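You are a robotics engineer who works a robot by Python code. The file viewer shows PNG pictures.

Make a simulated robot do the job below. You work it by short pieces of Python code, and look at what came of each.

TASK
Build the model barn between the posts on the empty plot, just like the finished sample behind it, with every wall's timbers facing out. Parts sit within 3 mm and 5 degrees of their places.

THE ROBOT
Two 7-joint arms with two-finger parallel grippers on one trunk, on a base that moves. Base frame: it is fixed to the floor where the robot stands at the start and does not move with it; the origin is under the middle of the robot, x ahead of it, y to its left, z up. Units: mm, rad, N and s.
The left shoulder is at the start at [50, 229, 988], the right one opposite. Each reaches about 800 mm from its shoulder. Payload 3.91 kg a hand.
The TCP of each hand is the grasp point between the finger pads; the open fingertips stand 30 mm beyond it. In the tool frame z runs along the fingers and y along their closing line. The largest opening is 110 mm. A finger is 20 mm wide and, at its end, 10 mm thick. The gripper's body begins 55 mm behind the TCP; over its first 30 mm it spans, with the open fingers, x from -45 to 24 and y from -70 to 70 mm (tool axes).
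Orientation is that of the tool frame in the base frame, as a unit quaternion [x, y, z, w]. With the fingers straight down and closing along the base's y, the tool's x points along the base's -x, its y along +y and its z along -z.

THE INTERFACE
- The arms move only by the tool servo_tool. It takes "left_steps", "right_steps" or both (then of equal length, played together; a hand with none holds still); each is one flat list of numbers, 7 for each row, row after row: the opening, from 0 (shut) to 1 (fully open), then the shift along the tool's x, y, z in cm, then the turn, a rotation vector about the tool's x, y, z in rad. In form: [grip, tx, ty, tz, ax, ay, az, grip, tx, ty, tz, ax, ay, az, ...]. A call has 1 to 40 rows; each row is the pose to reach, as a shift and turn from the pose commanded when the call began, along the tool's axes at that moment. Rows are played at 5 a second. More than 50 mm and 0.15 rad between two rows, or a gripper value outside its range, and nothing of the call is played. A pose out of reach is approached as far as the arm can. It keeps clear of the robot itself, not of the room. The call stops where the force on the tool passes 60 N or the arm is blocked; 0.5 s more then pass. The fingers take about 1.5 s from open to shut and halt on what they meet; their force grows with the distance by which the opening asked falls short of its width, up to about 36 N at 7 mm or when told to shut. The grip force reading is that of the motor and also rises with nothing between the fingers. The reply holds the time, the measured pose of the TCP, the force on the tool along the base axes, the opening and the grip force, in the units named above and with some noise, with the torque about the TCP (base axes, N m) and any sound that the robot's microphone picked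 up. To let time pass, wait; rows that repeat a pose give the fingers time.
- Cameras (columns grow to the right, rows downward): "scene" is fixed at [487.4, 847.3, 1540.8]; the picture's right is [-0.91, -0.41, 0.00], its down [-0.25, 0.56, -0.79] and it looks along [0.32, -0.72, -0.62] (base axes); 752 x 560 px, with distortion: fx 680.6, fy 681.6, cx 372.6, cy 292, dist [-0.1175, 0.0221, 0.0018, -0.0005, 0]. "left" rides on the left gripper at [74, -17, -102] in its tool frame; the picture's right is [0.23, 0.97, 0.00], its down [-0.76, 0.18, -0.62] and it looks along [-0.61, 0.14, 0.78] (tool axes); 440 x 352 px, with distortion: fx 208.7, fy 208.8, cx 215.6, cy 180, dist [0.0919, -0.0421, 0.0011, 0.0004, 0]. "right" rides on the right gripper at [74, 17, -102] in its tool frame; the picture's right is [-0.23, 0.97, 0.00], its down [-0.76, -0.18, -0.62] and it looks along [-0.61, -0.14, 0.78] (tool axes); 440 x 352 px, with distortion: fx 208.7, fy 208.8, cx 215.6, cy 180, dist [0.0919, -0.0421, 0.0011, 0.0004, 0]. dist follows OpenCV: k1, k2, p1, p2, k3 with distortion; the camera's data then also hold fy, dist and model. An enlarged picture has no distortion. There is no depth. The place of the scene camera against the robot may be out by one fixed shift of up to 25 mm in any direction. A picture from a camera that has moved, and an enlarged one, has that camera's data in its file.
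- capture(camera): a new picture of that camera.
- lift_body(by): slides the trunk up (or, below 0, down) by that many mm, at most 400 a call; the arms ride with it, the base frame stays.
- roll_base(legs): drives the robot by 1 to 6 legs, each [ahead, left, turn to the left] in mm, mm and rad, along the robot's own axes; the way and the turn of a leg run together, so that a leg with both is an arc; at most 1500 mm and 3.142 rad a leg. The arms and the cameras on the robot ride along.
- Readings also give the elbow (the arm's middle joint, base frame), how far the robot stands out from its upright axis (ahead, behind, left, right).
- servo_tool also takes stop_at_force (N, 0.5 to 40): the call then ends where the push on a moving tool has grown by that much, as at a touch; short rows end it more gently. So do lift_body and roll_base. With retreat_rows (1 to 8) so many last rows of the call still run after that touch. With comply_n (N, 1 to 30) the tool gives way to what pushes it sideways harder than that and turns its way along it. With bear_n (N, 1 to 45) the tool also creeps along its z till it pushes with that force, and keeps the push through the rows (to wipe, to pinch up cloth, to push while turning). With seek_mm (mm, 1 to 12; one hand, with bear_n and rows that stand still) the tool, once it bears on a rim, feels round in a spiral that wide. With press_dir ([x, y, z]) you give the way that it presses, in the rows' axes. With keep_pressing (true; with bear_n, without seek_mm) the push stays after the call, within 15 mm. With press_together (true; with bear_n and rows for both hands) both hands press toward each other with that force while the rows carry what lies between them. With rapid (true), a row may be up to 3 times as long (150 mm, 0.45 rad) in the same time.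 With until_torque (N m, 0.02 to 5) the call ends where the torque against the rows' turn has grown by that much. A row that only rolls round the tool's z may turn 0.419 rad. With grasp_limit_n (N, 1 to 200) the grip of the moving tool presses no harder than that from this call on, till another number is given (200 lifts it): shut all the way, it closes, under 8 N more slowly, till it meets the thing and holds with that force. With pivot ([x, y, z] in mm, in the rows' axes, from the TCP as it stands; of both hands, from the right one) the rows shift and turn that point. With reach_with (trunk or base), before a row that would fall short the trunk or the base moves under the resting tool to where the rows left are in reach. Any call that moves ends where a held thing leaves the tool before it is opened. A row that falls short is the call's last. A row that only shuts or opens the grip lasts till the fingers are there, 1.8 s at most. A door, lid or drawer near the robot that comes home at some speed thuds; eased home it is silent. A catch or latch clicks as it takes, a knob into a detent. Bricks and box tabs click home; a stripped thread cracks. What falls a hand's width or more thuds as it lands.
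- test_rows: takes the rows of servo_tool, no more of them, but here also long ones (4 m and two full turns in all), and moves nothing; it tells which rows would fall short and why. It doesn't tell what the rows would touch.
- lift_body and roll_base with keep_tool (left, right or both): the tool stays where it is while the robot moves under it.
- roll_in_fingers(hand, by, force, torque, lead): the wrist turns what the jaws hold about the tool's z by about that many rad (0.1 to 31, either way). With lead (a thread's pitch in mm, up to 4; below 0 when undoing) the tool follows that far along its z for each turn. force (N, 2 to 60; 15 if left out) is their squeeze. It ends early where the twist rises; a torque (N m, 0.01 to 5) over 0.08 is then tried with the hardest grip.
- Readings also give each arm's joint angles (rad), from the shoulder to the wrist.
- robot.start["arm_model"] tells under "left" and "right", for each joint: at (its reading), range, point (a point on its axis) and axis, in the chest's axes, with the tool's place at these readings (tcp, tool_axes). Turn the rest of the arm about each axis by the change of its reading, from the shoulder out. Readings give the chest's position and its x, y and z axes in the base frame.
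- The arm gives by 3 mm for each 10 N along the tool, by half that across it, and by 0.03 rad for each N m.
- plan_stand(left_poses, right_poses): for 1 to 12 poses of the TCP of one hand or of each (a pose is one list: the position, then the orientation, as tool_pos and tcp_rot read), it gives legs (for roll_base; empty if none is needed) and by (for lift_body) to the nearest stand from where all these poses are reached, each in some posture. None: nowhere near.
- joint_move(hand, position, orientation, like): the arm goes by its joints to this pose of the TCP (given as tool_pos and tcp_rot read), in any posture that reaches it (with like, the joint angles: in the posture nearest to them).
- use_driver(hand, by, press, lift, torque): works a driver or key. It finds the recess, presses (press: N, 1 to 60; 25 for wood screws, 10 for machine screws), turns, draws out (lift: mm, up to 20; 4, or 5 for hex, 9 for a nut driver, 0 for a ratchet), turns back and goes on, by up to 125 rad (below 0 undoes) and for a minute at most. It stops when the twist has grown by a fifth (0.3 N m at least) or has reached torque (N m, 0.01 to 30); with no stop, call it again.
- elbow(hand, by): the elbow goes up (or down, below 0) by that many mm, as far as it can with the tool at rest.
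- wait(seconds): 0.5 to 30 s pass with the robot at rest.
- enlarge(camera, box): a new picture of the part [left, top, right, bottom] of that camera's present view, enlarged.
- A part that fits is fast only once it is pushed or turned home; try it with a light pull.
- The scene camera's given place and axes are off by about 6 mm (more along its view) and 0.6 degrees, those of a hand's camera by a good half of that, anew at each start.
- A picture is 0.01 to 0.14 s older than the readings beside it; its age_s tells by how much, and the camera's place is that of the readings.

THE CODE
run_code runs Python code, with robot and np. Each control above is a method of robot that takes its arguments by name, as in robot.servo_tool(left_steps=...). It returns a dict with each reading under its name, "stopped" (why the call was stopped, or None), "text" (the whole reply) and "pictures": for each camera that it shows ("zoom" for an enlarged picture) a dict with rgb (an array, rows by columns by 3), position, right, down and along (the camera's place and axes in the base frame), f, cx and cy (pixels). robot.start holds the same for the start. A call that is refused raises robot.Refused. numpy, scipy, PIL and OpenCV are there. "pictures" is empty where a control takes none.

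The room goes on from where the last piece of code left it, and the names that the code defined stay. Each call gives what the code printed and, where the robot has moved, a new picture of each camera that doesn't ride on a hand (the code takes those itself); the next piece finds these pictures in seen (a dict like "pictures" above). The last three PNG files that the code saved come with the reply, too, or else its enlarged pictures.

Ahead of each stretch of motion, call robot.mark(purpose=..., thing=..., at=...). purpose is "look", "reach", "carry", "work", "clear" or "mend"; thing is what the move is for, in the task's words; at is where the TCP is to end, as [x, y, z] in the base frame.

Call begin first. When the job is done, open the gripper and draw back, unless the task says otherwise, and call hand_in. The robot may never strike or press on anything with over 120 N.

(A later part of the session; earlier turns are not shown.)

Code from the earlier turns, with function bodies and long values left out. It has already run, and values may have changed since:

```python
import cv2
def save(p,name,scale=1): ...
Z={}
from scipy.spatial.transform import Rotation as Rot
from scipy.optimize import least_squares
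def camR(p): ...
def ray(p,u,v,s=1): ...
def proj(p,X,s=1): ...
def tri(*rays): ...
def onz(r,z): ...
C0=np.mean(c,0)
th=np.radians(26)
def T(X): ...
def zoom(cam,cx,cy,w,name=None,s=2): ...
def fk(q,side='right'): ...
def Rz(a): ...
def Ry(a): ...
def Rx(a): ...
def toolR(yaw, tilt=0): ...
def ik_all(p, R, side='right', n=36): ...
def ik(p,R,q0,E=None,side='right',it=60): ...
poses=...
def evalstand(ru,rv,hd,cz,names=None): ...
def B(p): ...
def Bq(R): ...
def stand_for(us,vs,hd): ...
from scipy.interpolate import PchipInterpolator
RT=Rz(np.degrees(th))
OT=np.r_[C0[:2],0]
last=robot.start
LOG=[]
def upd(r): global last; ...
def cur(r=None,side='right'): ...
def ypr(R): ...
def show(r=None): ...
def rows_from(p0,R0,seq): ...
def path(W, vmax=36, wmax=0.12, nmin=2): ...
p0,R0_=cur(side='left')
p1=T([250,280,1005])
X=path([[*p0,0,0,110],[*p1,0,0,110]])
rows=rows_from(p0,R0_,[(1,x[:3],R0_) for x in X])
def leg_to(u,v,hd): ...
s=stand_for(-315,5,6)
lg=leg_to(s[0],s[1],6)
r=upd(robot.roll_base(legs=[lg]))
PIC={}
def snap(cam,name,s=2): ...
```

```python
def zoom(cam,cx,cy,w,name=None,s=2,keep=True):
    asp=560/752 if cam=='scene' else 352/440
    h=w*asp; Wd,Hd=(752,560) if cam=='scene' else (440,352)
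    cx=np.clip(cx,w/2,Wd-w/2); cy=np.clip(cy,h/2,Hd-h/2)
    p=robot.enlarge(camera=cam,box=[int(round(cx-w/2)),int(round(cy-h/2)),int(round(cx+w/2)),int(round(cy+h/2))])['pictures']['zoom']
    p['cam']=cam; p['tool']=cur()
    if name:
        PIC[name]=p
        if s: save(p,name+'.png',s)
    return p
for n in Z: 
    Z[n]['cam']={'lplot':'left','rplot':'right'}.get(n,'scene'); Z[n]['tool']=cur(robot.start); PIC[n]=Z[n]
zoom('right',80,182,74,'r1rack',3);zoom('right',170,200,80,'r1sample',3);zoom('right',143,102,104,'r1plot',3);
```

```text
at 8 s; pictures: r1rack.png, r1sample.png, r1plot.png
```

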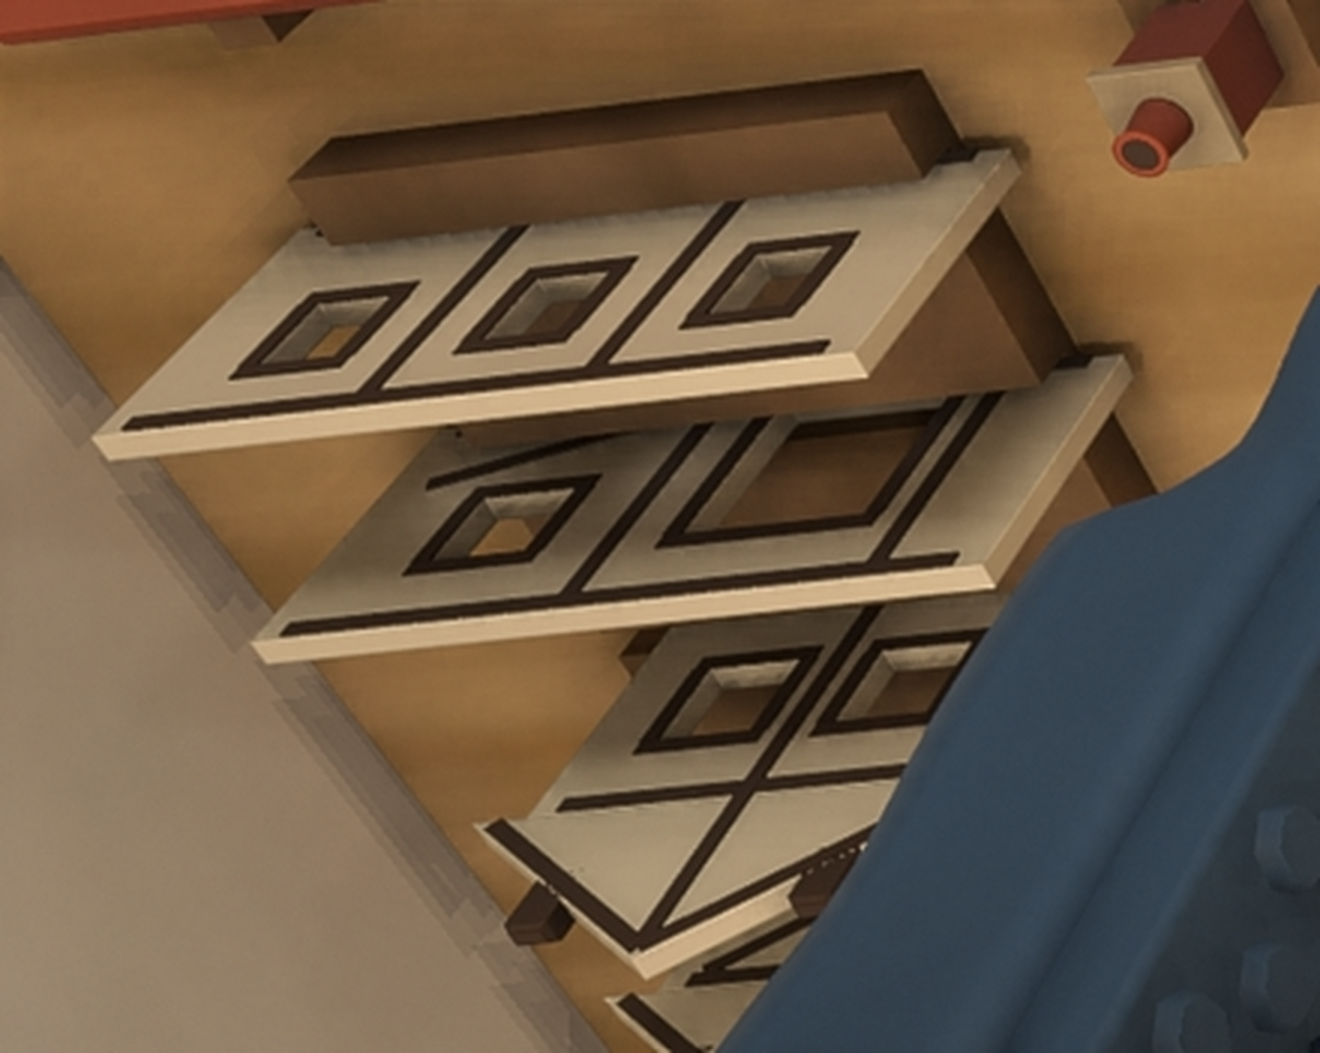

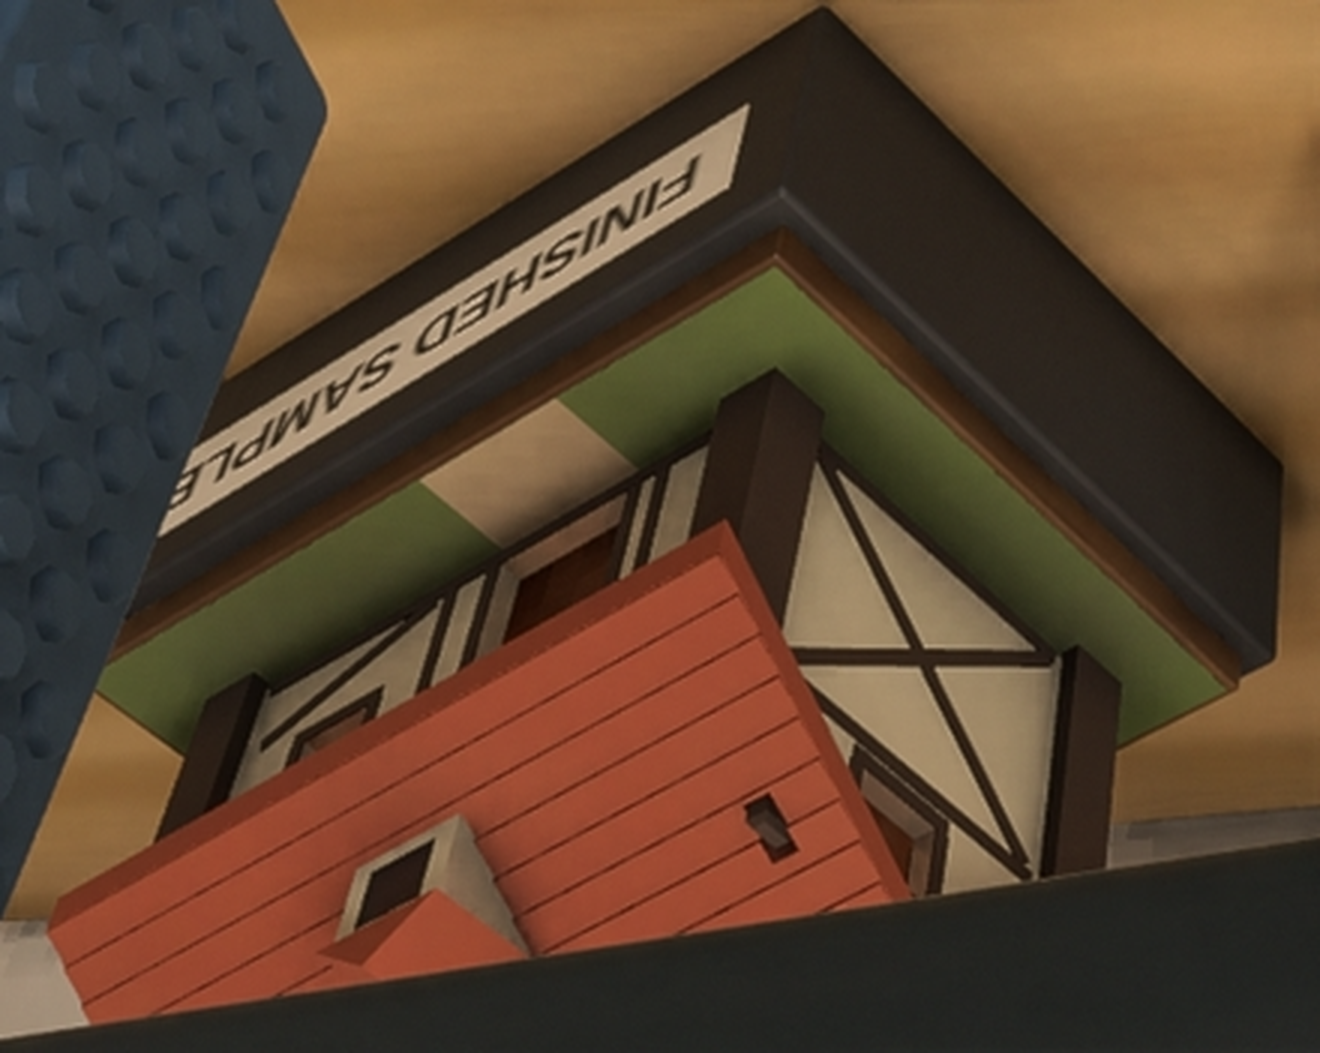

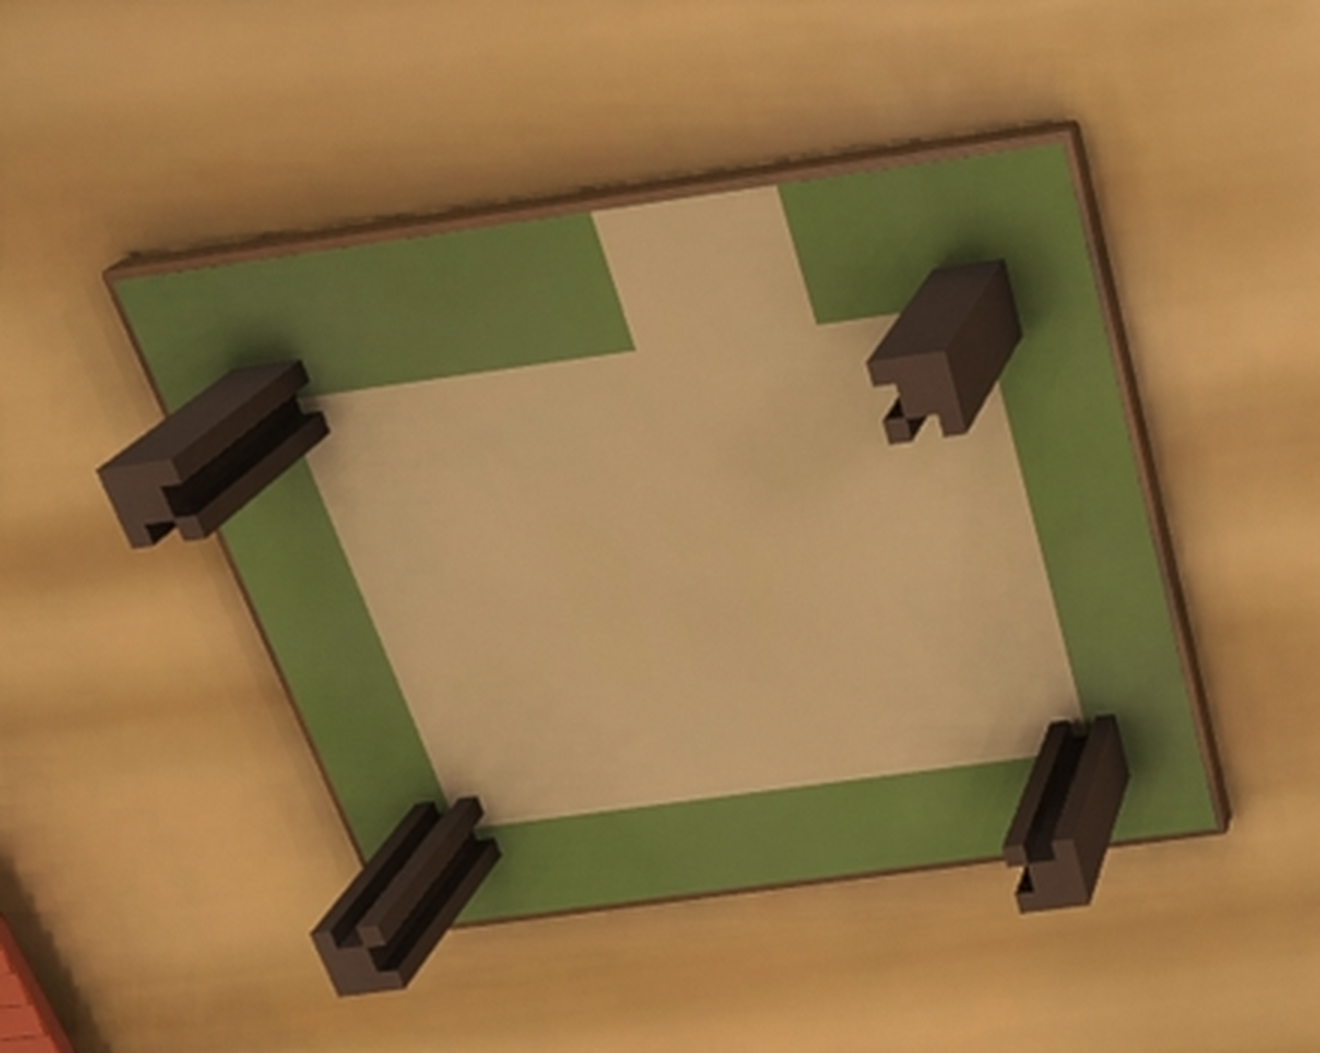

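```python
# ---------- small bundle adjuster in table axes ----------
PR={}  # name -> [value, prior mean, prior sigma]
def par(n,v,s): PR[n]=[float(v),float(v),float(s)]
def vals(): return {k:v[0] for k,v in PR.items()}
for k in 'xyz':
    par('sc'+k,0,15); par('scr'+k,0,0.012); par('hc'+k,0,3); par('hcr'+k,0,0.006)
def addpose(key):
    if 'n'+key+'x' not in PR:
        for k in 'xyz': par('n'+key+k,0,0.35); par('n'+key+'r'+k,0,0.001)
def rv(v): return Rot.from_rotvec(v).as_matrix()
def toolpose(key,V):
    p,R=TP[key]
    return p+np.array([V['n'+key+k] for k in 'xyz']), rv([V['n'+key+'r'+k] for k in 'xyz'])@R
TP={}
def camof(p,V):
    c=RT.T@(np.array(p['position'])-OT); M=camR(p)@RT   # rows: camera axes in table frame
    if p['cam']=='scene':
        return c+np.array([V['sc'+k] for k in 'xyz']), M@rv([V['scr'+k] for k in 'xyz']).T
    tp,tR=p['tool']; cl=tR.T@(c-tp); Ml=M@tR
    if 'HC0' in globals(): cl,Ml=HC0
    tp,tR=toolpose(p['key'],V)
    return tp+tR@(cl+np.array([V['hc'+k] for k in 'xyz'])), Ml@rv([V['hcr'+k] for k in 'xyz']).T@tR.T
def pj(p,X,V,cam=None):
    c,M=cam or camof(p,V); q=(np.atleast_2d(X)-c)@M.T
    x=q[:,0]/q[:,2]; y=q[:,1]/q[:,2]
    if p.get('dist') is not None:
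        k1,k2,p1,p2,k3=p['dist']; r2=x*x+y*y; g=1+k1*r2+k2*r2**2
        x,y=x*g+2*p1*x*y+p2*(r2+2*x*x), y*g+p1*(r2+2*y*y)+2*p2*x*y
    return np.c_[p['f']*x+p['cx'],p.get('fy',p['f'])*y+p['cy']]
def rayT(n,u,v,s,V=None):
    p=PIC[n]; V=V or vals(); c,M=camof(p,V)
    u=(u+.5)/s-.5; v=(v+.5)/s-.5
    d=M.T@np.array([(u-p['cx'])/p['f'],(v-p['cy'])/p['f'],1]); return c,d/np.linalg.norm(d)
def setkey(key,names,pose=None):
    TP[key]=pose or PIC[names[0]]['tool']; addpose(key)
    for n in names: PIC[n]['key']=key
setkey('r1',['r1plot','r1rack','r1sample']); setkey('r0',['rplot'])
for n in ['r1plot','rplot']:
    p=PIC[n]; tp,tR=p['tool']; print(tR.T@(RT.T@(np.array(p['position'])-OT)-tp)); print((camR(p)@RT@tR)*1000)
for n,v,s in [('pu',0,30),('pv',0,30),('pz',812,30),('pyaw',0,3),('a',45,5),('b',69,5),('h',7,2),('g',2.85,1),('H',63,10),('wt',2.4,1),('wl',65.5,5),('wh',63,10)]: par(n,v,s)
for w,u in [('D',149),('C',195),('B',241),('A',287)]:
    par(w+'u',u,30);par(w+'v',-262,30);par(w+'yaw',0,3);par(w+'lean',0,1.5)
par('rz',806,30)
def plotX(V,L): return np.array([V['pu'],V['pv'],V['pz']])+np.atleast_2d(L)@Rz(V['pyaw']).T
def post(V,su,sv,x,y,top=1):
    f=lambda t:{2:V['h'],1:V['g'],-1:-V['g'],-2:-V['h']}[t]
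    return plotX(V,[su*(V['a']+f(x)),sv*(V['b']+f(y)),V['H']*top])[0]
def rackX(V,w,L): return np.array([V[w+'u'],V[w+'v'],V['rz']])+np.atleast_2d(L)@(Rz(V[w+'yaw'])@Ry(V[w+'lean'])).T
def wallc(V,w,su,sv,top): return rackX(V,w,[su*V['wt'],sv*V['wl'],top*V['wh']])[0]
OBS=[]
def ob(pic,s,u,v,fn,*a): OBS.append((pic,np.array([(u+.5)/s-.5,(v+.5)/s-.5]),fn,a))
for q in [(213,426,1,1,2,2,1),(367,422,1,1,-2,2,1),(203,304,1,1,2,-2,1),(354,299,1,1,-2,-2,1),(247,302,1,1,1,-2,1),(309,301,1,1,-1,-2,1),(188,843,1,1,2,2,0),(333,839,1,1,-2,2,0),
          (1353,398,-1,1,2,2,1),(1199,402,-1,1,-2,2,1),(1327,276,-1,1,2,-2,1),(1177,280,-1,1,-2,-2,1),(1222,279,-1,1,-1,-2,1),(1283,277,-1,1,1,-2,1),(1277,814,-1,1,2,2,0),(1132,818,-1,1,-2,2,0)]: ob('postN',2,q[0],q[1],post,*q[2:])
for q in [(190,247,1,-1,2,2,1),(340,244,1,-1,-2,2,1),(199,355,1,-1,2,-2,1),(352,351,1,-1,-2,-2,1),(178,819,1,-1,2,-2,0),(324,815,1,-1,-2,-2,0),
          (1306,226,-1,-1,2,2,1),(1157,229,-1,-1,-2,2,1),(1329,332,-1,-1,2,-2,1),(1177,335,-1,-1,-2,-2,1),(1263,795,-1,-1,2,-2,0),(1119,798,-1,-1,-2,-2,0)]: ob('postF',2,q[0],q[1],post,*q[2:])
for q in [(96,470,-1,-1,2,2,1),(133,548,-1,-1,-2,2,1),(205,538,-1,-1,-2,-2,1),(301,360,-1,-1,2,-2,0),(945,351,-1,1,2,2,1),(866,361,-1,1,2,-2,1),(966,433,-1,1,-2,2,1),(890,444,-1,1,-2,-2,1),(1004,259,-1,1,2,2,0),
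          (338,996,1,-1,2,2,1),(311,933,1,-1,-2,2,1),(404,987,1,-1,2,-2,1),(476,797,1,-1,-2,-2,0),(1089,906,1,1,2,2,1),(1020,914,1,1,2,-2,1),(1003,850,1,1,-2,-2,1),(1115,714,1,1,-2,2,0)]: ob('r1plot',3,q[0],q[1],post,*q[2:])
ob('rplot',2,763,149,post,-1,1,2,2,0)
for q in [(1256,76,'D',1,-1,1),(1291,75,'D',-1,-1,1),(1244,697,'D',1,1,1),(1284,696,'D',-1,1,1),(1257,1051,'D',1,1,0),(1295,1050,'D',-1,1,0),
          (930,81,'C',1,-1,1),(965,80,'C',-1,-1,1),(885,703,'C',1,1,1),(925,702,'C',-1,1,1),(910,1058,'C',1,1,0),(948,1057,'C',-1,1,0)]: ob('rack2',2,q[0],q[1],wallc,*q[2:])
for q in [(92,437,'D',-1,-1,1),(109,460,'D',1,-1,1),(855,352,'D',-1,1,1),(868,377,'D',1,1,1),(1008,149,'D',-1,1,0),(251,642,'C',-1,-1,1),(266,663,'C',1,-1,1),(985,565,'C',-1,1,1),(997,587,'C',1,1,1),(1121,354,'C',-1,1,0)]: ob('r1rack',3,q[0],q[1],wallc,*q[2:])
def solve(resfn,free=None,verbose=True,loss='soft_l1'):
    names=[k for k in PR if (free is None or k in free)]
    V0=vals(); sg=np.array([PR[k][2] for k in names]); mu=np.array([PR[k][1] for k in names])
    def f(x):
        V=dict(V0); V.update(zip(names,mu+x*sg)); r=resfn(V)
        if loss: r=np.sign(r)*np.sqrt(2*(np.sqrt(1+r*r)-1))
        return np.r_[r,x]
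    o=least_squares(f,(np.array([V0[k] for k in names])-mu)/sg,method='lm' ,max_nfev=20*len(names))
    sd=np.sqrt(np.diag(np.linalg.inv(o.jac.T@o.jac)))*sg
    for k,x in zip(names,mu+o.x*sg): PR[k][0]=x
    global SD; SD=dict(zip(names,sd))
    return o
def pp(*names): print('  '.join(f"{k}={PR[k][0]:.4f}±{SD.get(k,0):.4f}" if PR[k][2]<0.1 else f"{k}={PR[k][0]:.2f}±{SD.get(k,0):.2f}" for k in names))
def ptres(V):
    cams={n:camof(PIC[n],V) for n in set(o[0] for o in OBS)}
    return np.concatenate([(pj(PIC[n],fn(V,*a),V,cams[n])[0]-uv)/0.6 for n,uv,fn,a in OBS])
o=solve(ptres); print(np.std(ptres(vals()))*0.6,np.abs(ptres(vals())).max()*0.6)
pp('scx','scy','scz','scrx','scry','scrz');pp('hcx','hcy','hcz','hcrx','hcry','hcrz');pp('pu','pv','pz','pyaw','a','b','h','g','H');pp('wt','wl','wh','rz');pp('Du','Dv','Dyaw','Dlean','Cu','Cv','Cyaw','Clean')
```

```text
[  75.2    14.8  -103.49]
[[-226.37  974.04   -2.58]
 [-761.78 -178.7  -622.7 ]
 [-606.99 -138.99  782.46]]
[  74.2   16.5 -100.9]
[[-228.65  973.51   -1.22]
 [-760.6  -179.43 -623.94]
 [-607.63 -141.73  781.47]]
0.3019510861199383 1.3836913493038312
scx=-2.96±3.25  scy=-2.96±3.17  scz=7.44±3.35  scrx=-0.0071±0.0016  scry=0.0124±0.0006  scrz=0.0037±0.0034
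hcx=0.69±2.64  hcy=-0.89±2.70  hcz=0.61±2.91  hcrx=0.0008±0.0019  hcry=0.0027±0.0019  hcrz=-0.0043±0.0034
pu=-7.91±3.45  pv=-7.75±3.46  pz=826.23±3.45  pyaw=0.77±0.20  a=45.13±0.18  b=70.30±0.31  h=6.98±0.03  g=2.85±0.06  H=61.88±0.26
wt=2.47±0.04  wl=66.93±0.36  wh=60.30±0.28  rz=822.51±3.52
Du=140.86±4.29  Dv=-266.34±4.60  Dyaw=0.74±0.20  Dlean=0.01±0.14  Cu=185.95±4.40  Cv=-265.64±4.69  Cyaw=0.74±0.20  Clean=-0.00±0.14
at 8 s; pictures: none, as the robot has not moved
```

```python
def relcam():
    p=robot.capture(camera='right')['pictures']['right']; tp,tR=cur()
    c=RT.T@(np.array(p['position'])-OT)
    print('cam',c,'in tool',tR.T@(c-tp),(camR(p)@RT@tR).ravel()*1000); return p
show(); relcam()
r=upd(robot.wait(seconds=0.5)); show(); relcam()
r=upd(robot.wait(seconds=0.5)); show(); relcam()
q=zoom('right',143,102,104)
a=cv2.cvtColor(q['rgb'],cv2.COLOR_RGB2GRAY).astype(np.float32); b=cv2.cvtColor(PIC['r1plot']['rgb'],cv2.COLOR_RGB2GRAY).astype(np.float32)
print(cv2.phaseCorrelate(a,b))
```

```text
t 7.6 stop None TCP [-101.31  185.19 1270.  ] yaw/lean [-173.84    0.02    0.11] F [-0.44 -0.45  0.3 ] M [ 0.02  0.02 -0.03] gap 110.1 grip 0.0
   q [ 2.83  0.44 -1.99  1.84 -0.46  1.58 -2.  ] elbow [-199.05  -99.15 1440.1 ] chest [-386.11  229.96 1168.2 ]
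cam [-177.64  192.04 1373.5 ] in tool [  75.2    14.8  -103.49] [-226.37  974.04   -2.58 -761.78 -178.7  -622.7  -606.99 -138.99  782.46]
t 8.1 stop None TCP [ -99.65  183.82 1270.  ] yaw/lean [-173.84    0.02    0.11] F [0.71 0.32 0.4 ] M [-0.    0.01 -0.01] gap 110.1 grip 0.1
   q [ 2.83  0.44 -1.99  1.84 -0.46  1.58 -2.  ] elbow [-199.05  -99.15 1440.1 ] chest [-385.13  230.38 1168.6 ]
cam [-176.26  193.03 1372.  ] in tool [  75.24   17.19 -101.99] [-227.8   973.7    -2.74 -760.56 -179.69 -623.91 -608.   -140.05  781.49]
t 8.6 stop None TCP [ -99.65  183.82 1270.1 ] yaw/lean [-173.84    0.02    0.11] F [0.36 0.05 0.7 ] M [-0.02 -0.01  0.01] gap 110.1 grip 0.1
   q [ 2.83  0.44 -1.99  1.84 -0.46  1.58 -2.  ] elbow [-199.05  -99.15 1440.1 ] chest [-385.13  230.38 1168.6 ]
cam [-176.26  193.03 1372.  ] in tool [  75.24   17.19 -101.89] [-227.84  973.7    -2.81 -760.53 -179.76 -623.92 -608.02 -140.01  781.48]
((1.1434557119225417, 0.9122957386806547), 1.0470161196861738)
at 9 s; pictures: scene, 039_zoom.png
```

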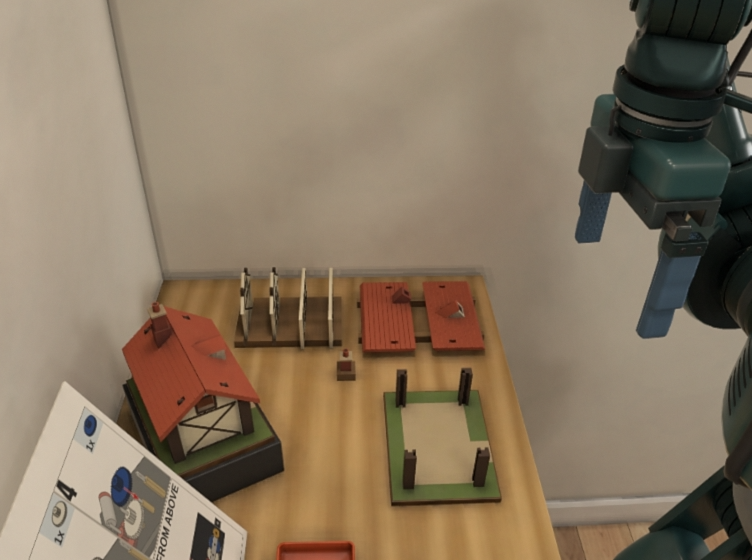

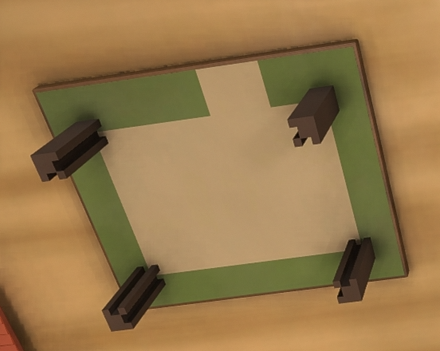

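```python
rr=np.array([-0.2265,0.974,0]);rr/=np.linalg.norm(rr); hz=np.array([-rr[1],rr[0],0]); ca=0.7817
al=hz*np.sqrt(1-ca*ca)+np.array([0,0,ca]); HC0=(np.array([74,17.2,-102.]),np.array([rr,np.cross(al,rr),al]))
def bestpose():
    p=robot.capture(camera='right')['pictures']['right']; tp,tR=cur()
    R2=(camR(p)@RT).T@HC0[1]; Rm=rv(Rot.from_matrix(R2@tR.T).as_rotvec()*0.5)@tR
    p2=RT.T@(np.array(p['position'])-OT)-Rm@HC0[0]
    return (tp+p2)/2,Rm
def addpose(key):
    if 'n'+key+'x' not in PR:
        for k in 'xyz': par('n'+key+k,0,0.55); par('n'+key+'r'+k,0,0.0011)
for k in list(PR):
    if k.startswith('nr'): PR[k][2]=0.0011 if PR[k][2]<0.01 else 0.6
TP['r1']=(np.array([-100.8,185.6,1270.4]),bestpose()[1])
ST={'yaw':186.2,'tilt':0.,'gap':110.}
def move(W,test=True,vmax=36,wmax=0.12,extra=0,**kw):
    # W: waypoints [u,v,z,yaw,tilt,gap] in table axes, from the measured pose
    p0,R0=bestpose()
    X=path([[*p0,ST['yaw'],ST['tilt'],ST['gap']]]+[list(w) for w in W],vmax,wmax)
    X=np.r_[X,np.repeat(X[-1:],extra,0)]
    seq=[(x[5]/110,x[:3],toolR(x[3],x[4])) for x in X]
    rows=rows_from(p0,R0,seq)
    t=robot.test_rows(right_steps=rows)['text']; print(len(X),'rows:',t)
    if test or not t.startswith('every row'): return None
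    r=upd(robot.servo_tool(right_steps=rows,**kw)); ST.update(yaw=X[-1][3],tilt=X[-1][4],gap=X[-1][5]); show(); return r
def mark(purpose,thing,p): robot.mark(purpose=purpose,thing=thing,at=[round(float(a),1) for a in B(p)])
mark('reach','back wall with three windows',[141,-266,892])
move([[60,-130,1075,125,0,50],[141,-266,945,90.75,0,26]],test=False)
snap('right','r2',3);
```

```text
20 rows: every row is in reach
t 13.1 stop None TCP [ 143.16 -265.27  945.7 ] yaw/lean [90.81  0.12 -0.19] F [0.18 0.36 0.8 ] M [-0.02 -0.   -0.02] gap 26.2 grip 0.1
   q [ 1.89  1.18 -2.15  1.17 -1.34  1.36 -1.55] elbow [-151.44 -255.43 1193.5 ] chest [-383.84  230.97 1164.7 ]
at 13 s; pictures: scene, r2.png
```

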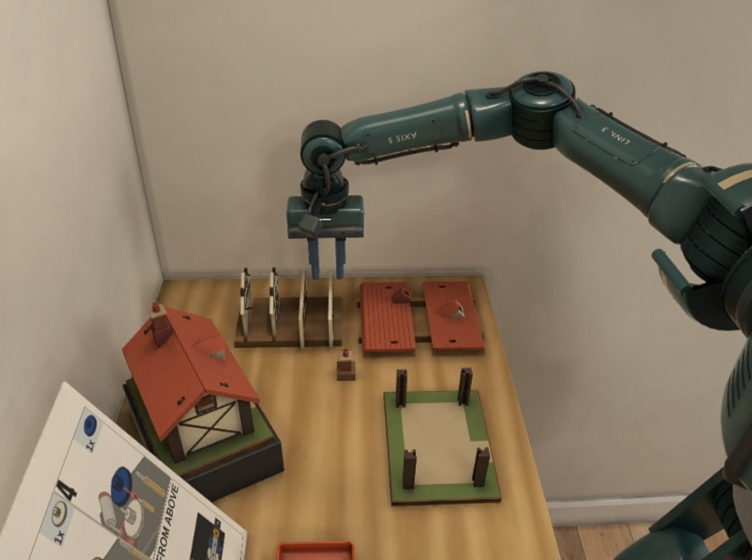

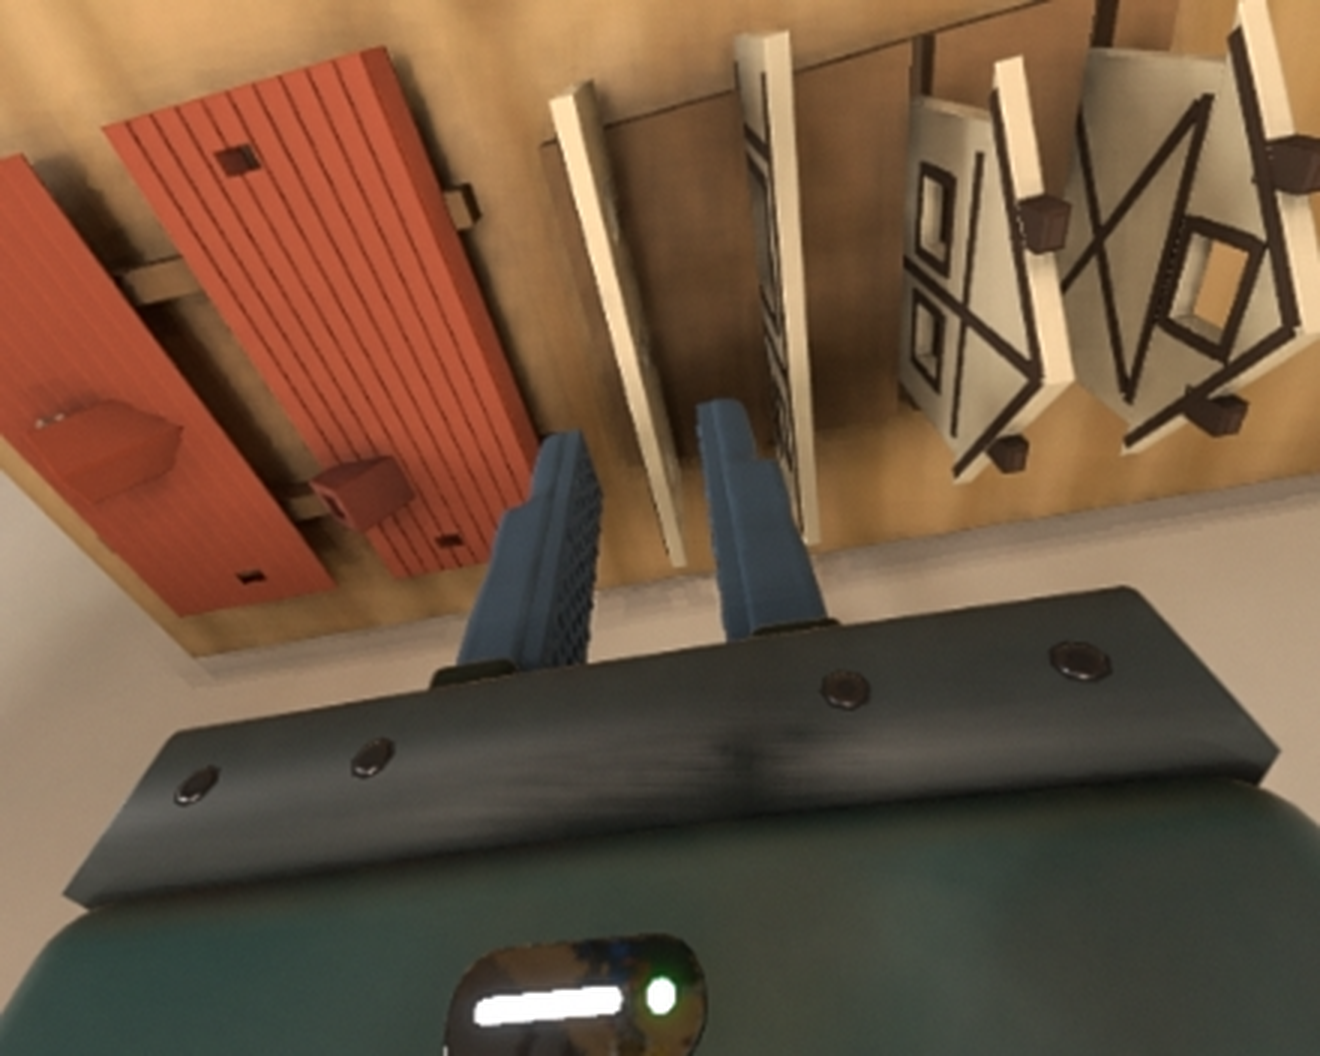

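```python
zoom('right',225,50,100,'r2a',3);zoom('right',222,170,100,'r2b',3);zoom('scene',322,272,110,'s2',2)
setkey('r2',['r2a','r2b','s2','r2'],bestpose()); PIC['r2']['cam']='right'; print(TP['r2'][0],ypr(TP['r2'][1]))
zoom('right',365,85,150,'r2g',0); zoom('right',95,110,190,'r2roof',0); PIC['r2g']['key']='r2'; PIC['r2roof']['key']='r2'
```

```text
[ 142.46 -265.54  945.88] [90.83  0.19 -0.22]
at 13 s; pictures: r2a.png, r2b.png, s2.png
```

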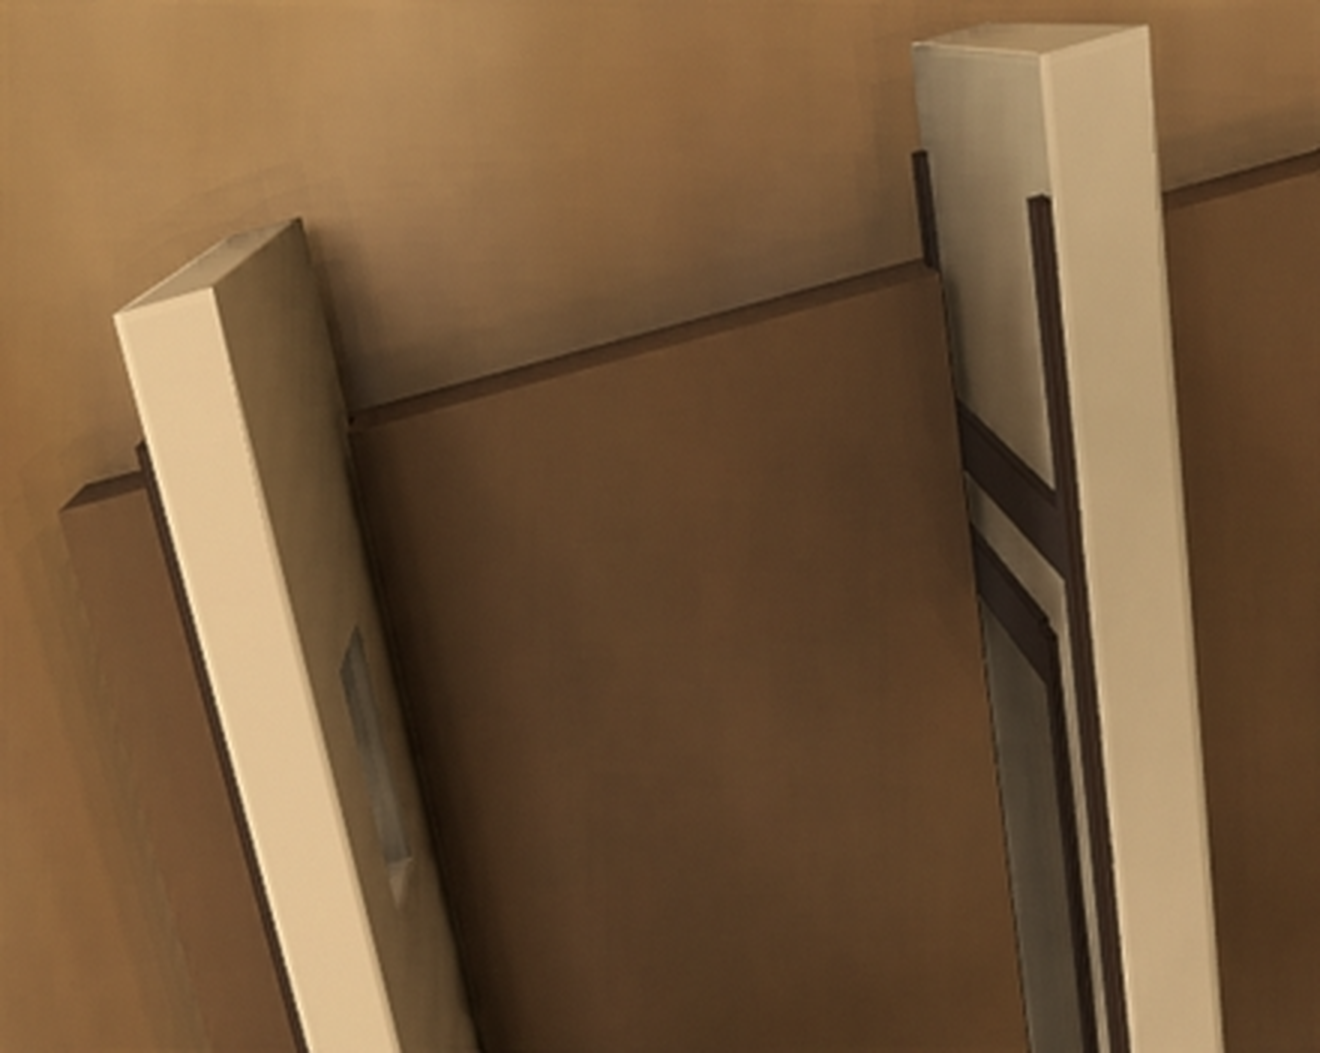

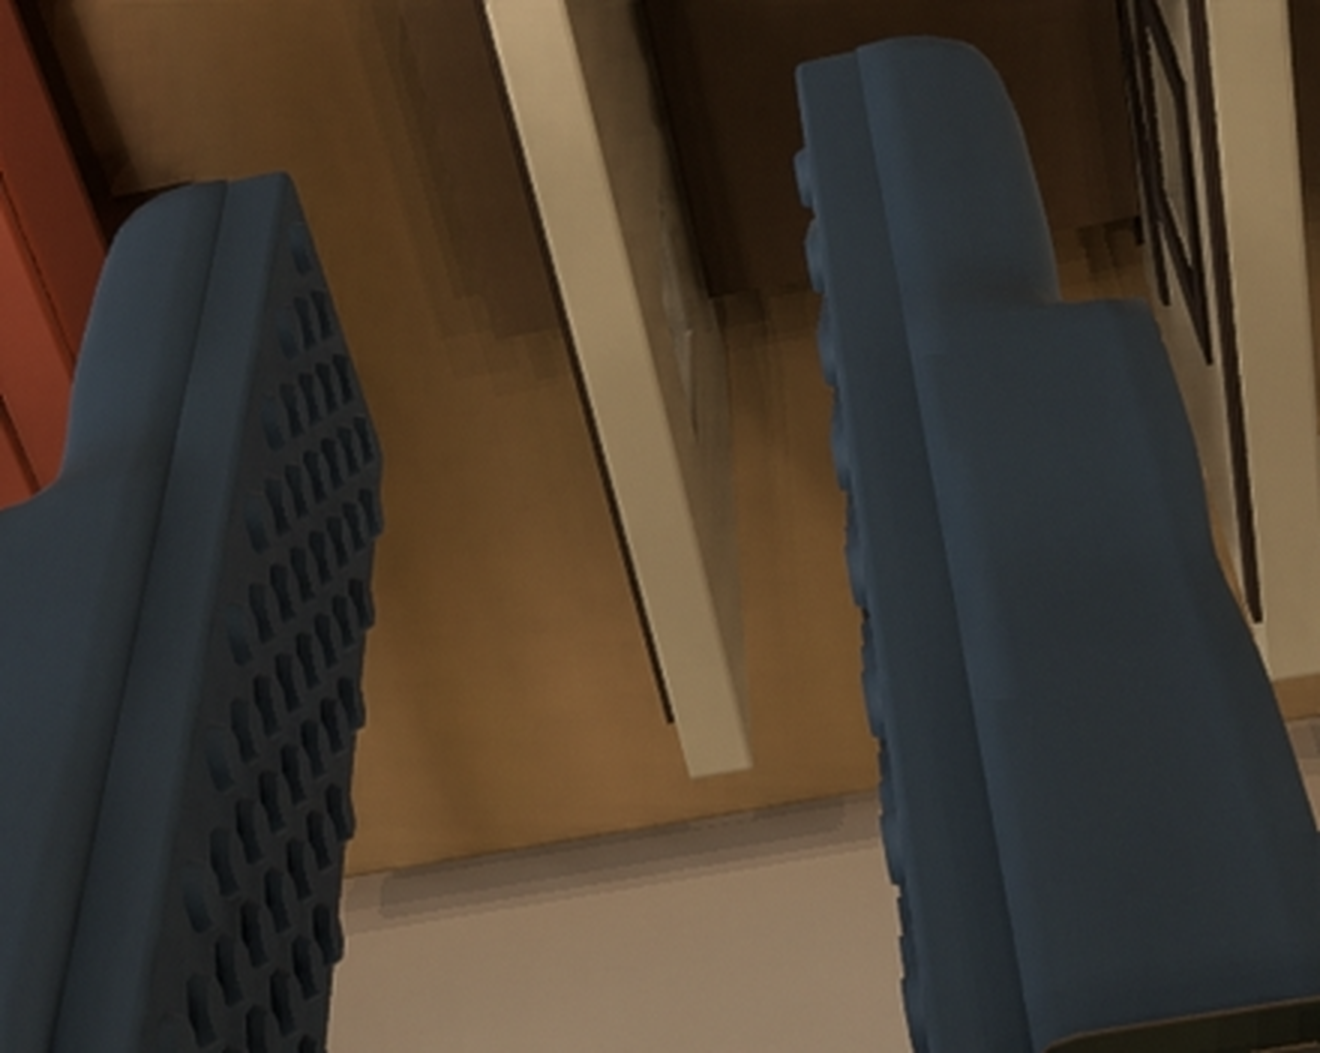

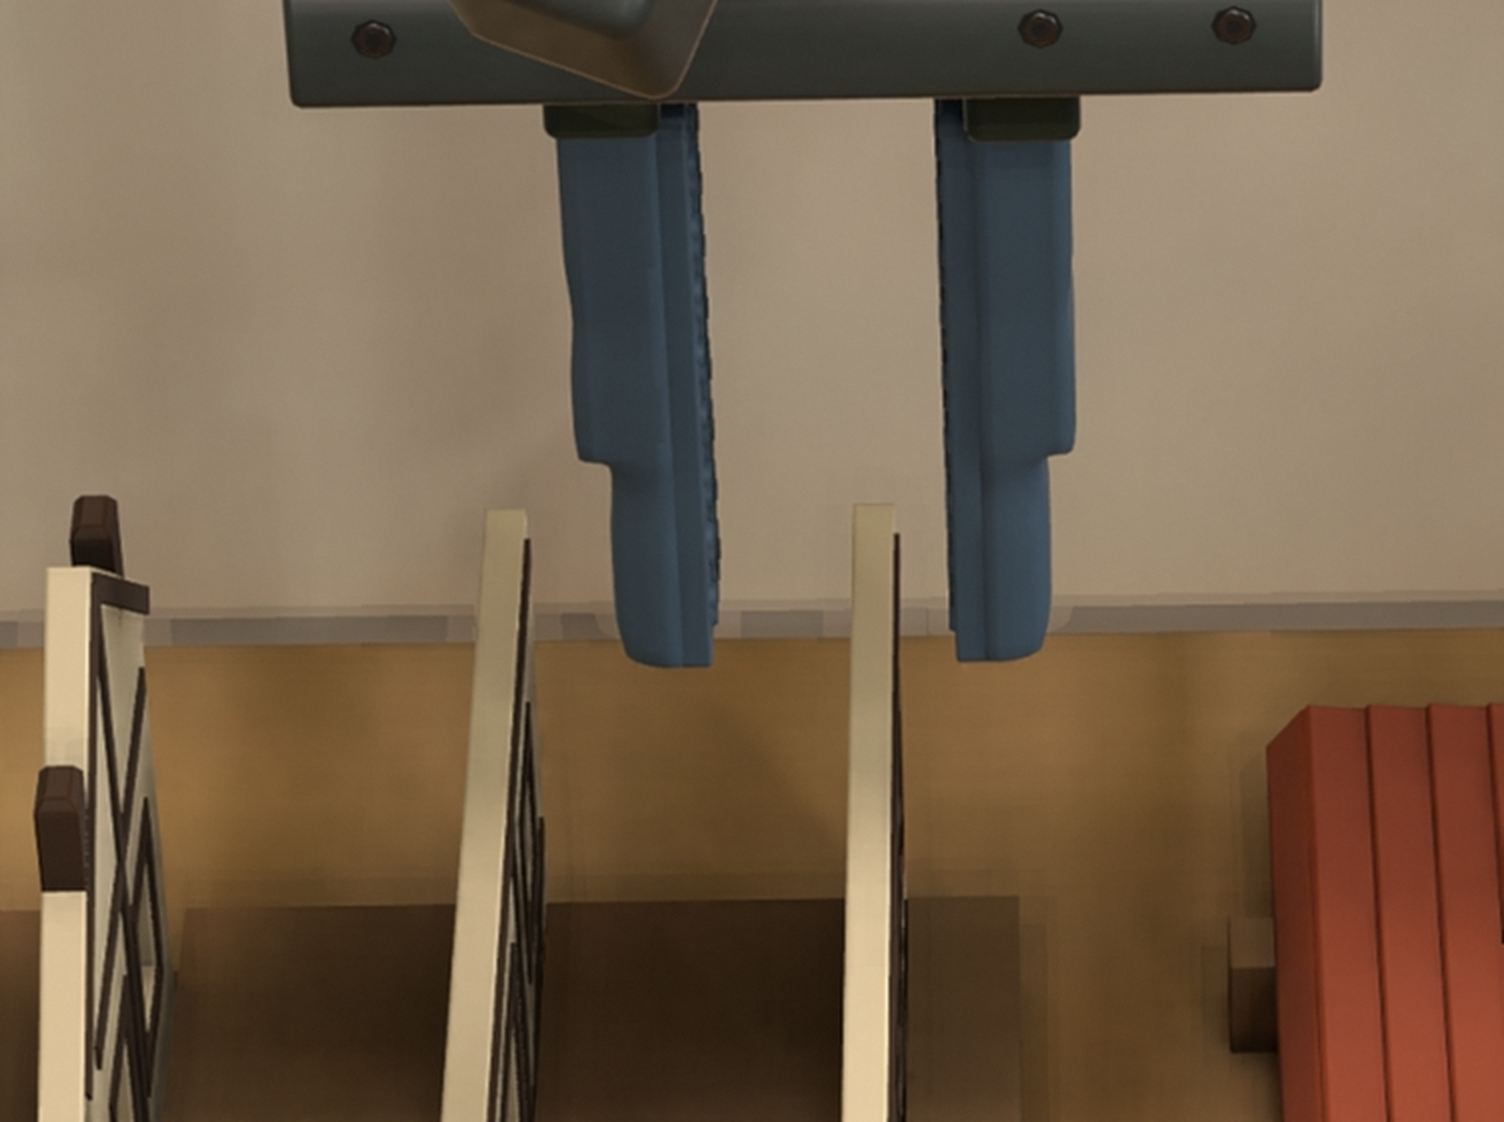

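```python
par('fx',9,2);par('fy0',0.5,1);par('fz',30,0.7)
GAP={'r2':26.2,'r1':110.1}
def pad(V,key,sx,sy):
    p,R=toolpose(key,V); return p+R@np.array([sx*V['fx'],sy*(GAP[key]/2+V['fy0']),V['fz']])
ob('s2',2,712,666,pad,'r2',1,1);ob('s2',2,957,660,pad,'r2',1,-1)
ob('r2b',3,288,171,pad,'r2',1,-1);ob('r2b',3,797,65,pad,'r2',1,1);ob('r2b',3,382,458,pad,'r2',-1,-1)
ob('r1sample',3,329,108,pad,'r1',-1,-1)
for q in [(114,315,'D',-1,1,1),(214,287,'D',1,1,1),(1043,54,'C',-1,1,1),(1147,25,'C',1,1,1)]: ob('r2a',3,q[0],q[1],wallc,*q[2:])
for q in [(691,778,'D',-1,-1,1),(752,766,'D',1,-1,1),(1271,681,'C',-1,-1,1)]: ob('r2b',3,q[0],q[1],wallc,*q[2:])
o=solve(ptres); print(np.std(ptres(vals()))*0.6,np.abs(ptres(vals())).max()*0.6)
def rep():
    pp('scx','scy','scz','scrx','scry','scrz');pp('hcx','hcy','hcz','hcrx','hcry','hcrz');pp('pu','pv','pz','pyaw','a','b','h','g','H');pp('wt','wl','wh','rz','fx','fy0','fz');pp('Du','Dv','Dyaw','Dlean','Cu','Cv','Cyaw','Clean')
rep(); pp(*[k for k in PR if k.startswith('nr2')]); pp(*[k for k in PR if k.startswith('nr1')])
V=vals(); p,R=toolpose('r2',V); print(p,ypr(R)); print('wall top centre in tool',R.T@(rackX(V,'D',[0,0,V['wh']])[0]-p))
print((ptres(V)*0.6).reshape(-1,2)[-13:])
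```

```text
0.31055580338137473 1.348105511958579
scx=-3.31±1.40  scy=-0.35±1.04  scz=9.37±1.60  scrx=-0.0068±0.0012  scry=0.0122±0.0005  scrz=0.0021±0.0016
hcx=2.72±0.24  hcy=0.37±0.19  hcz=-1.88±0.75  hcrx=0.0001±0.0011  hcry=0.0033±0.0014  hcrz=-0.0032±0.0013
pu=-8.99±0.53  pv=-4.13±0.47  pz=828.65±0.95  pyaw=0.68±0.09  a=45.09±0.07  b=70.21±0.11  h=6.97±0.02  g=2.85±0.06  H=61.84±0.16
wt=2.46±0.03  wl=66.82±0.12  wh=60.27±0.17  rz=824.81±0.89  fx=9.68±0.07  fy0=0.94±0.06  fz=30.14±0.68
Du=139.24±0.53  Dv=-262.74±0.57  Dyaw=0.66±0.10  Dlean=-0.02±0.13  Cu=184.30±0.56  Cv=-262.15±0.60  Cyaw=0.66±0.10  Clean=0.02±0.14
nr2x=0.05±0.51  nr2rx=-0.0003±0.0011  nr2y=-0.03±0.51  nr2ry=0.0004±0.0011  nr2z=0.02±0.47  nr2rz=-0.0003±0.0009
nr1x=0.06±0.53  nr1rx=0.0003±0.0010  nr1y=-0.11±0.51  nr1ry=0.0002±0.0010  nr1z=0.02±0.54  nr1rz=0.0002±0.0009
[ 142.51 -265.57  945.9 ] [90.81  0.21 -0.21]
wall top centre in tool [ 2.66 -3.03 60.85]
[[ 0.11 -0.45]
 [ 0.55  0.26]
 [ 0.18 -0.14]
 [ 0.07  0.01]
 [ 0.39 -0.04]
 [-0.19  0.02]
 [ 0.63 -0.27]
 [-0.46  0.08]
 [-0.52  0.14]
 [ 0.29 -0.08]
 [-0.    0.04]
 [ 0.11  0.62]
 [-0.71 -0.09]]
at 13 s; pictures: none, as the robot has not moved
```

```python
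def move(W,start=None,test=False,vmax=36,wmax=0.12,extra=0,nmin=2,**kw):
    p0,R0=start or bestpose()
    X=path([[*p0,ST['yaw'],ST['tilt'],ST['gap']]]+[list(w) for w in W],vmax,wmax,nmin)
    X=np.r_[X,np.repeat(X[-1:],extra,0)]
    seq=[(x[5]/110,x[:3],toolR(x[3],x[4])) for x in X]
    rows=rows_from(p0,R0,seq)
    t=robot.test_rows(right_steps=rows)['text']; print(len(X),'rows:',t)
    if test or not t.startswith('every row'): return None
    r=upd(robot.servo_tool(right_steps=rows,**kw)); ST.update(yaw=X[-1][3],tilt=X[-1][4],gap=X[-1][5]); show(); return r
V=vals()
move([[V['Du'],V['Dv'],918,90.66,0,20],[V['Du'],V['Dv'],886,90.66,0,14]],start=toolpose('r2',V),vmax=20)
def zat(cam,X,w,name,s,key):
    p=robot.capture(camera=cam)['pictures'][cam]; p['cam']=cam;p['key']=key;p['tool']=cur()
    uv=pj(p,X,vals()).mean(0); q=zoom(cam,uv[0],uv[1],w,name,s); q['key']=key; return q
def newkey(key):
    TP[key]=bestpose(); addpose(key); GAP[key]=last['right_finger_gap']; print(key,TP[key][0],ypr(TP[key][1]))
newkey('r3')
zat('scene',[139,-262,875],110,'s3',2,'r3'); zoom('right',215,130,110,'r3a',3)['key']='r3'; snap('right','r3',3); PIC['r3'].update(cam='right',key='r3')
```

```text
6 rows: every row is in reach
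t 15.2 stop None TCP [ 138.2  -261.52  886.  ] yaw/lean [90.66 -0.03  0.25] F [0.31 0.41 0.1 ] M [-0.01 -0.    0.  ] gap 13.8 grip 0.2
   q [ 1.74  1.17 -2.16  1.17 -1.33  1.21 -1.54] elbow [-143.24 -256.87 1179.3 ] chest [-383.88  230.88 1164.7 ]
r3 [ 137.96 -262.22  885.3 ] [90.73 -0.04  0.24]
at 15 s; pictures: scene, s3.png, r3a.png, r3.png
```

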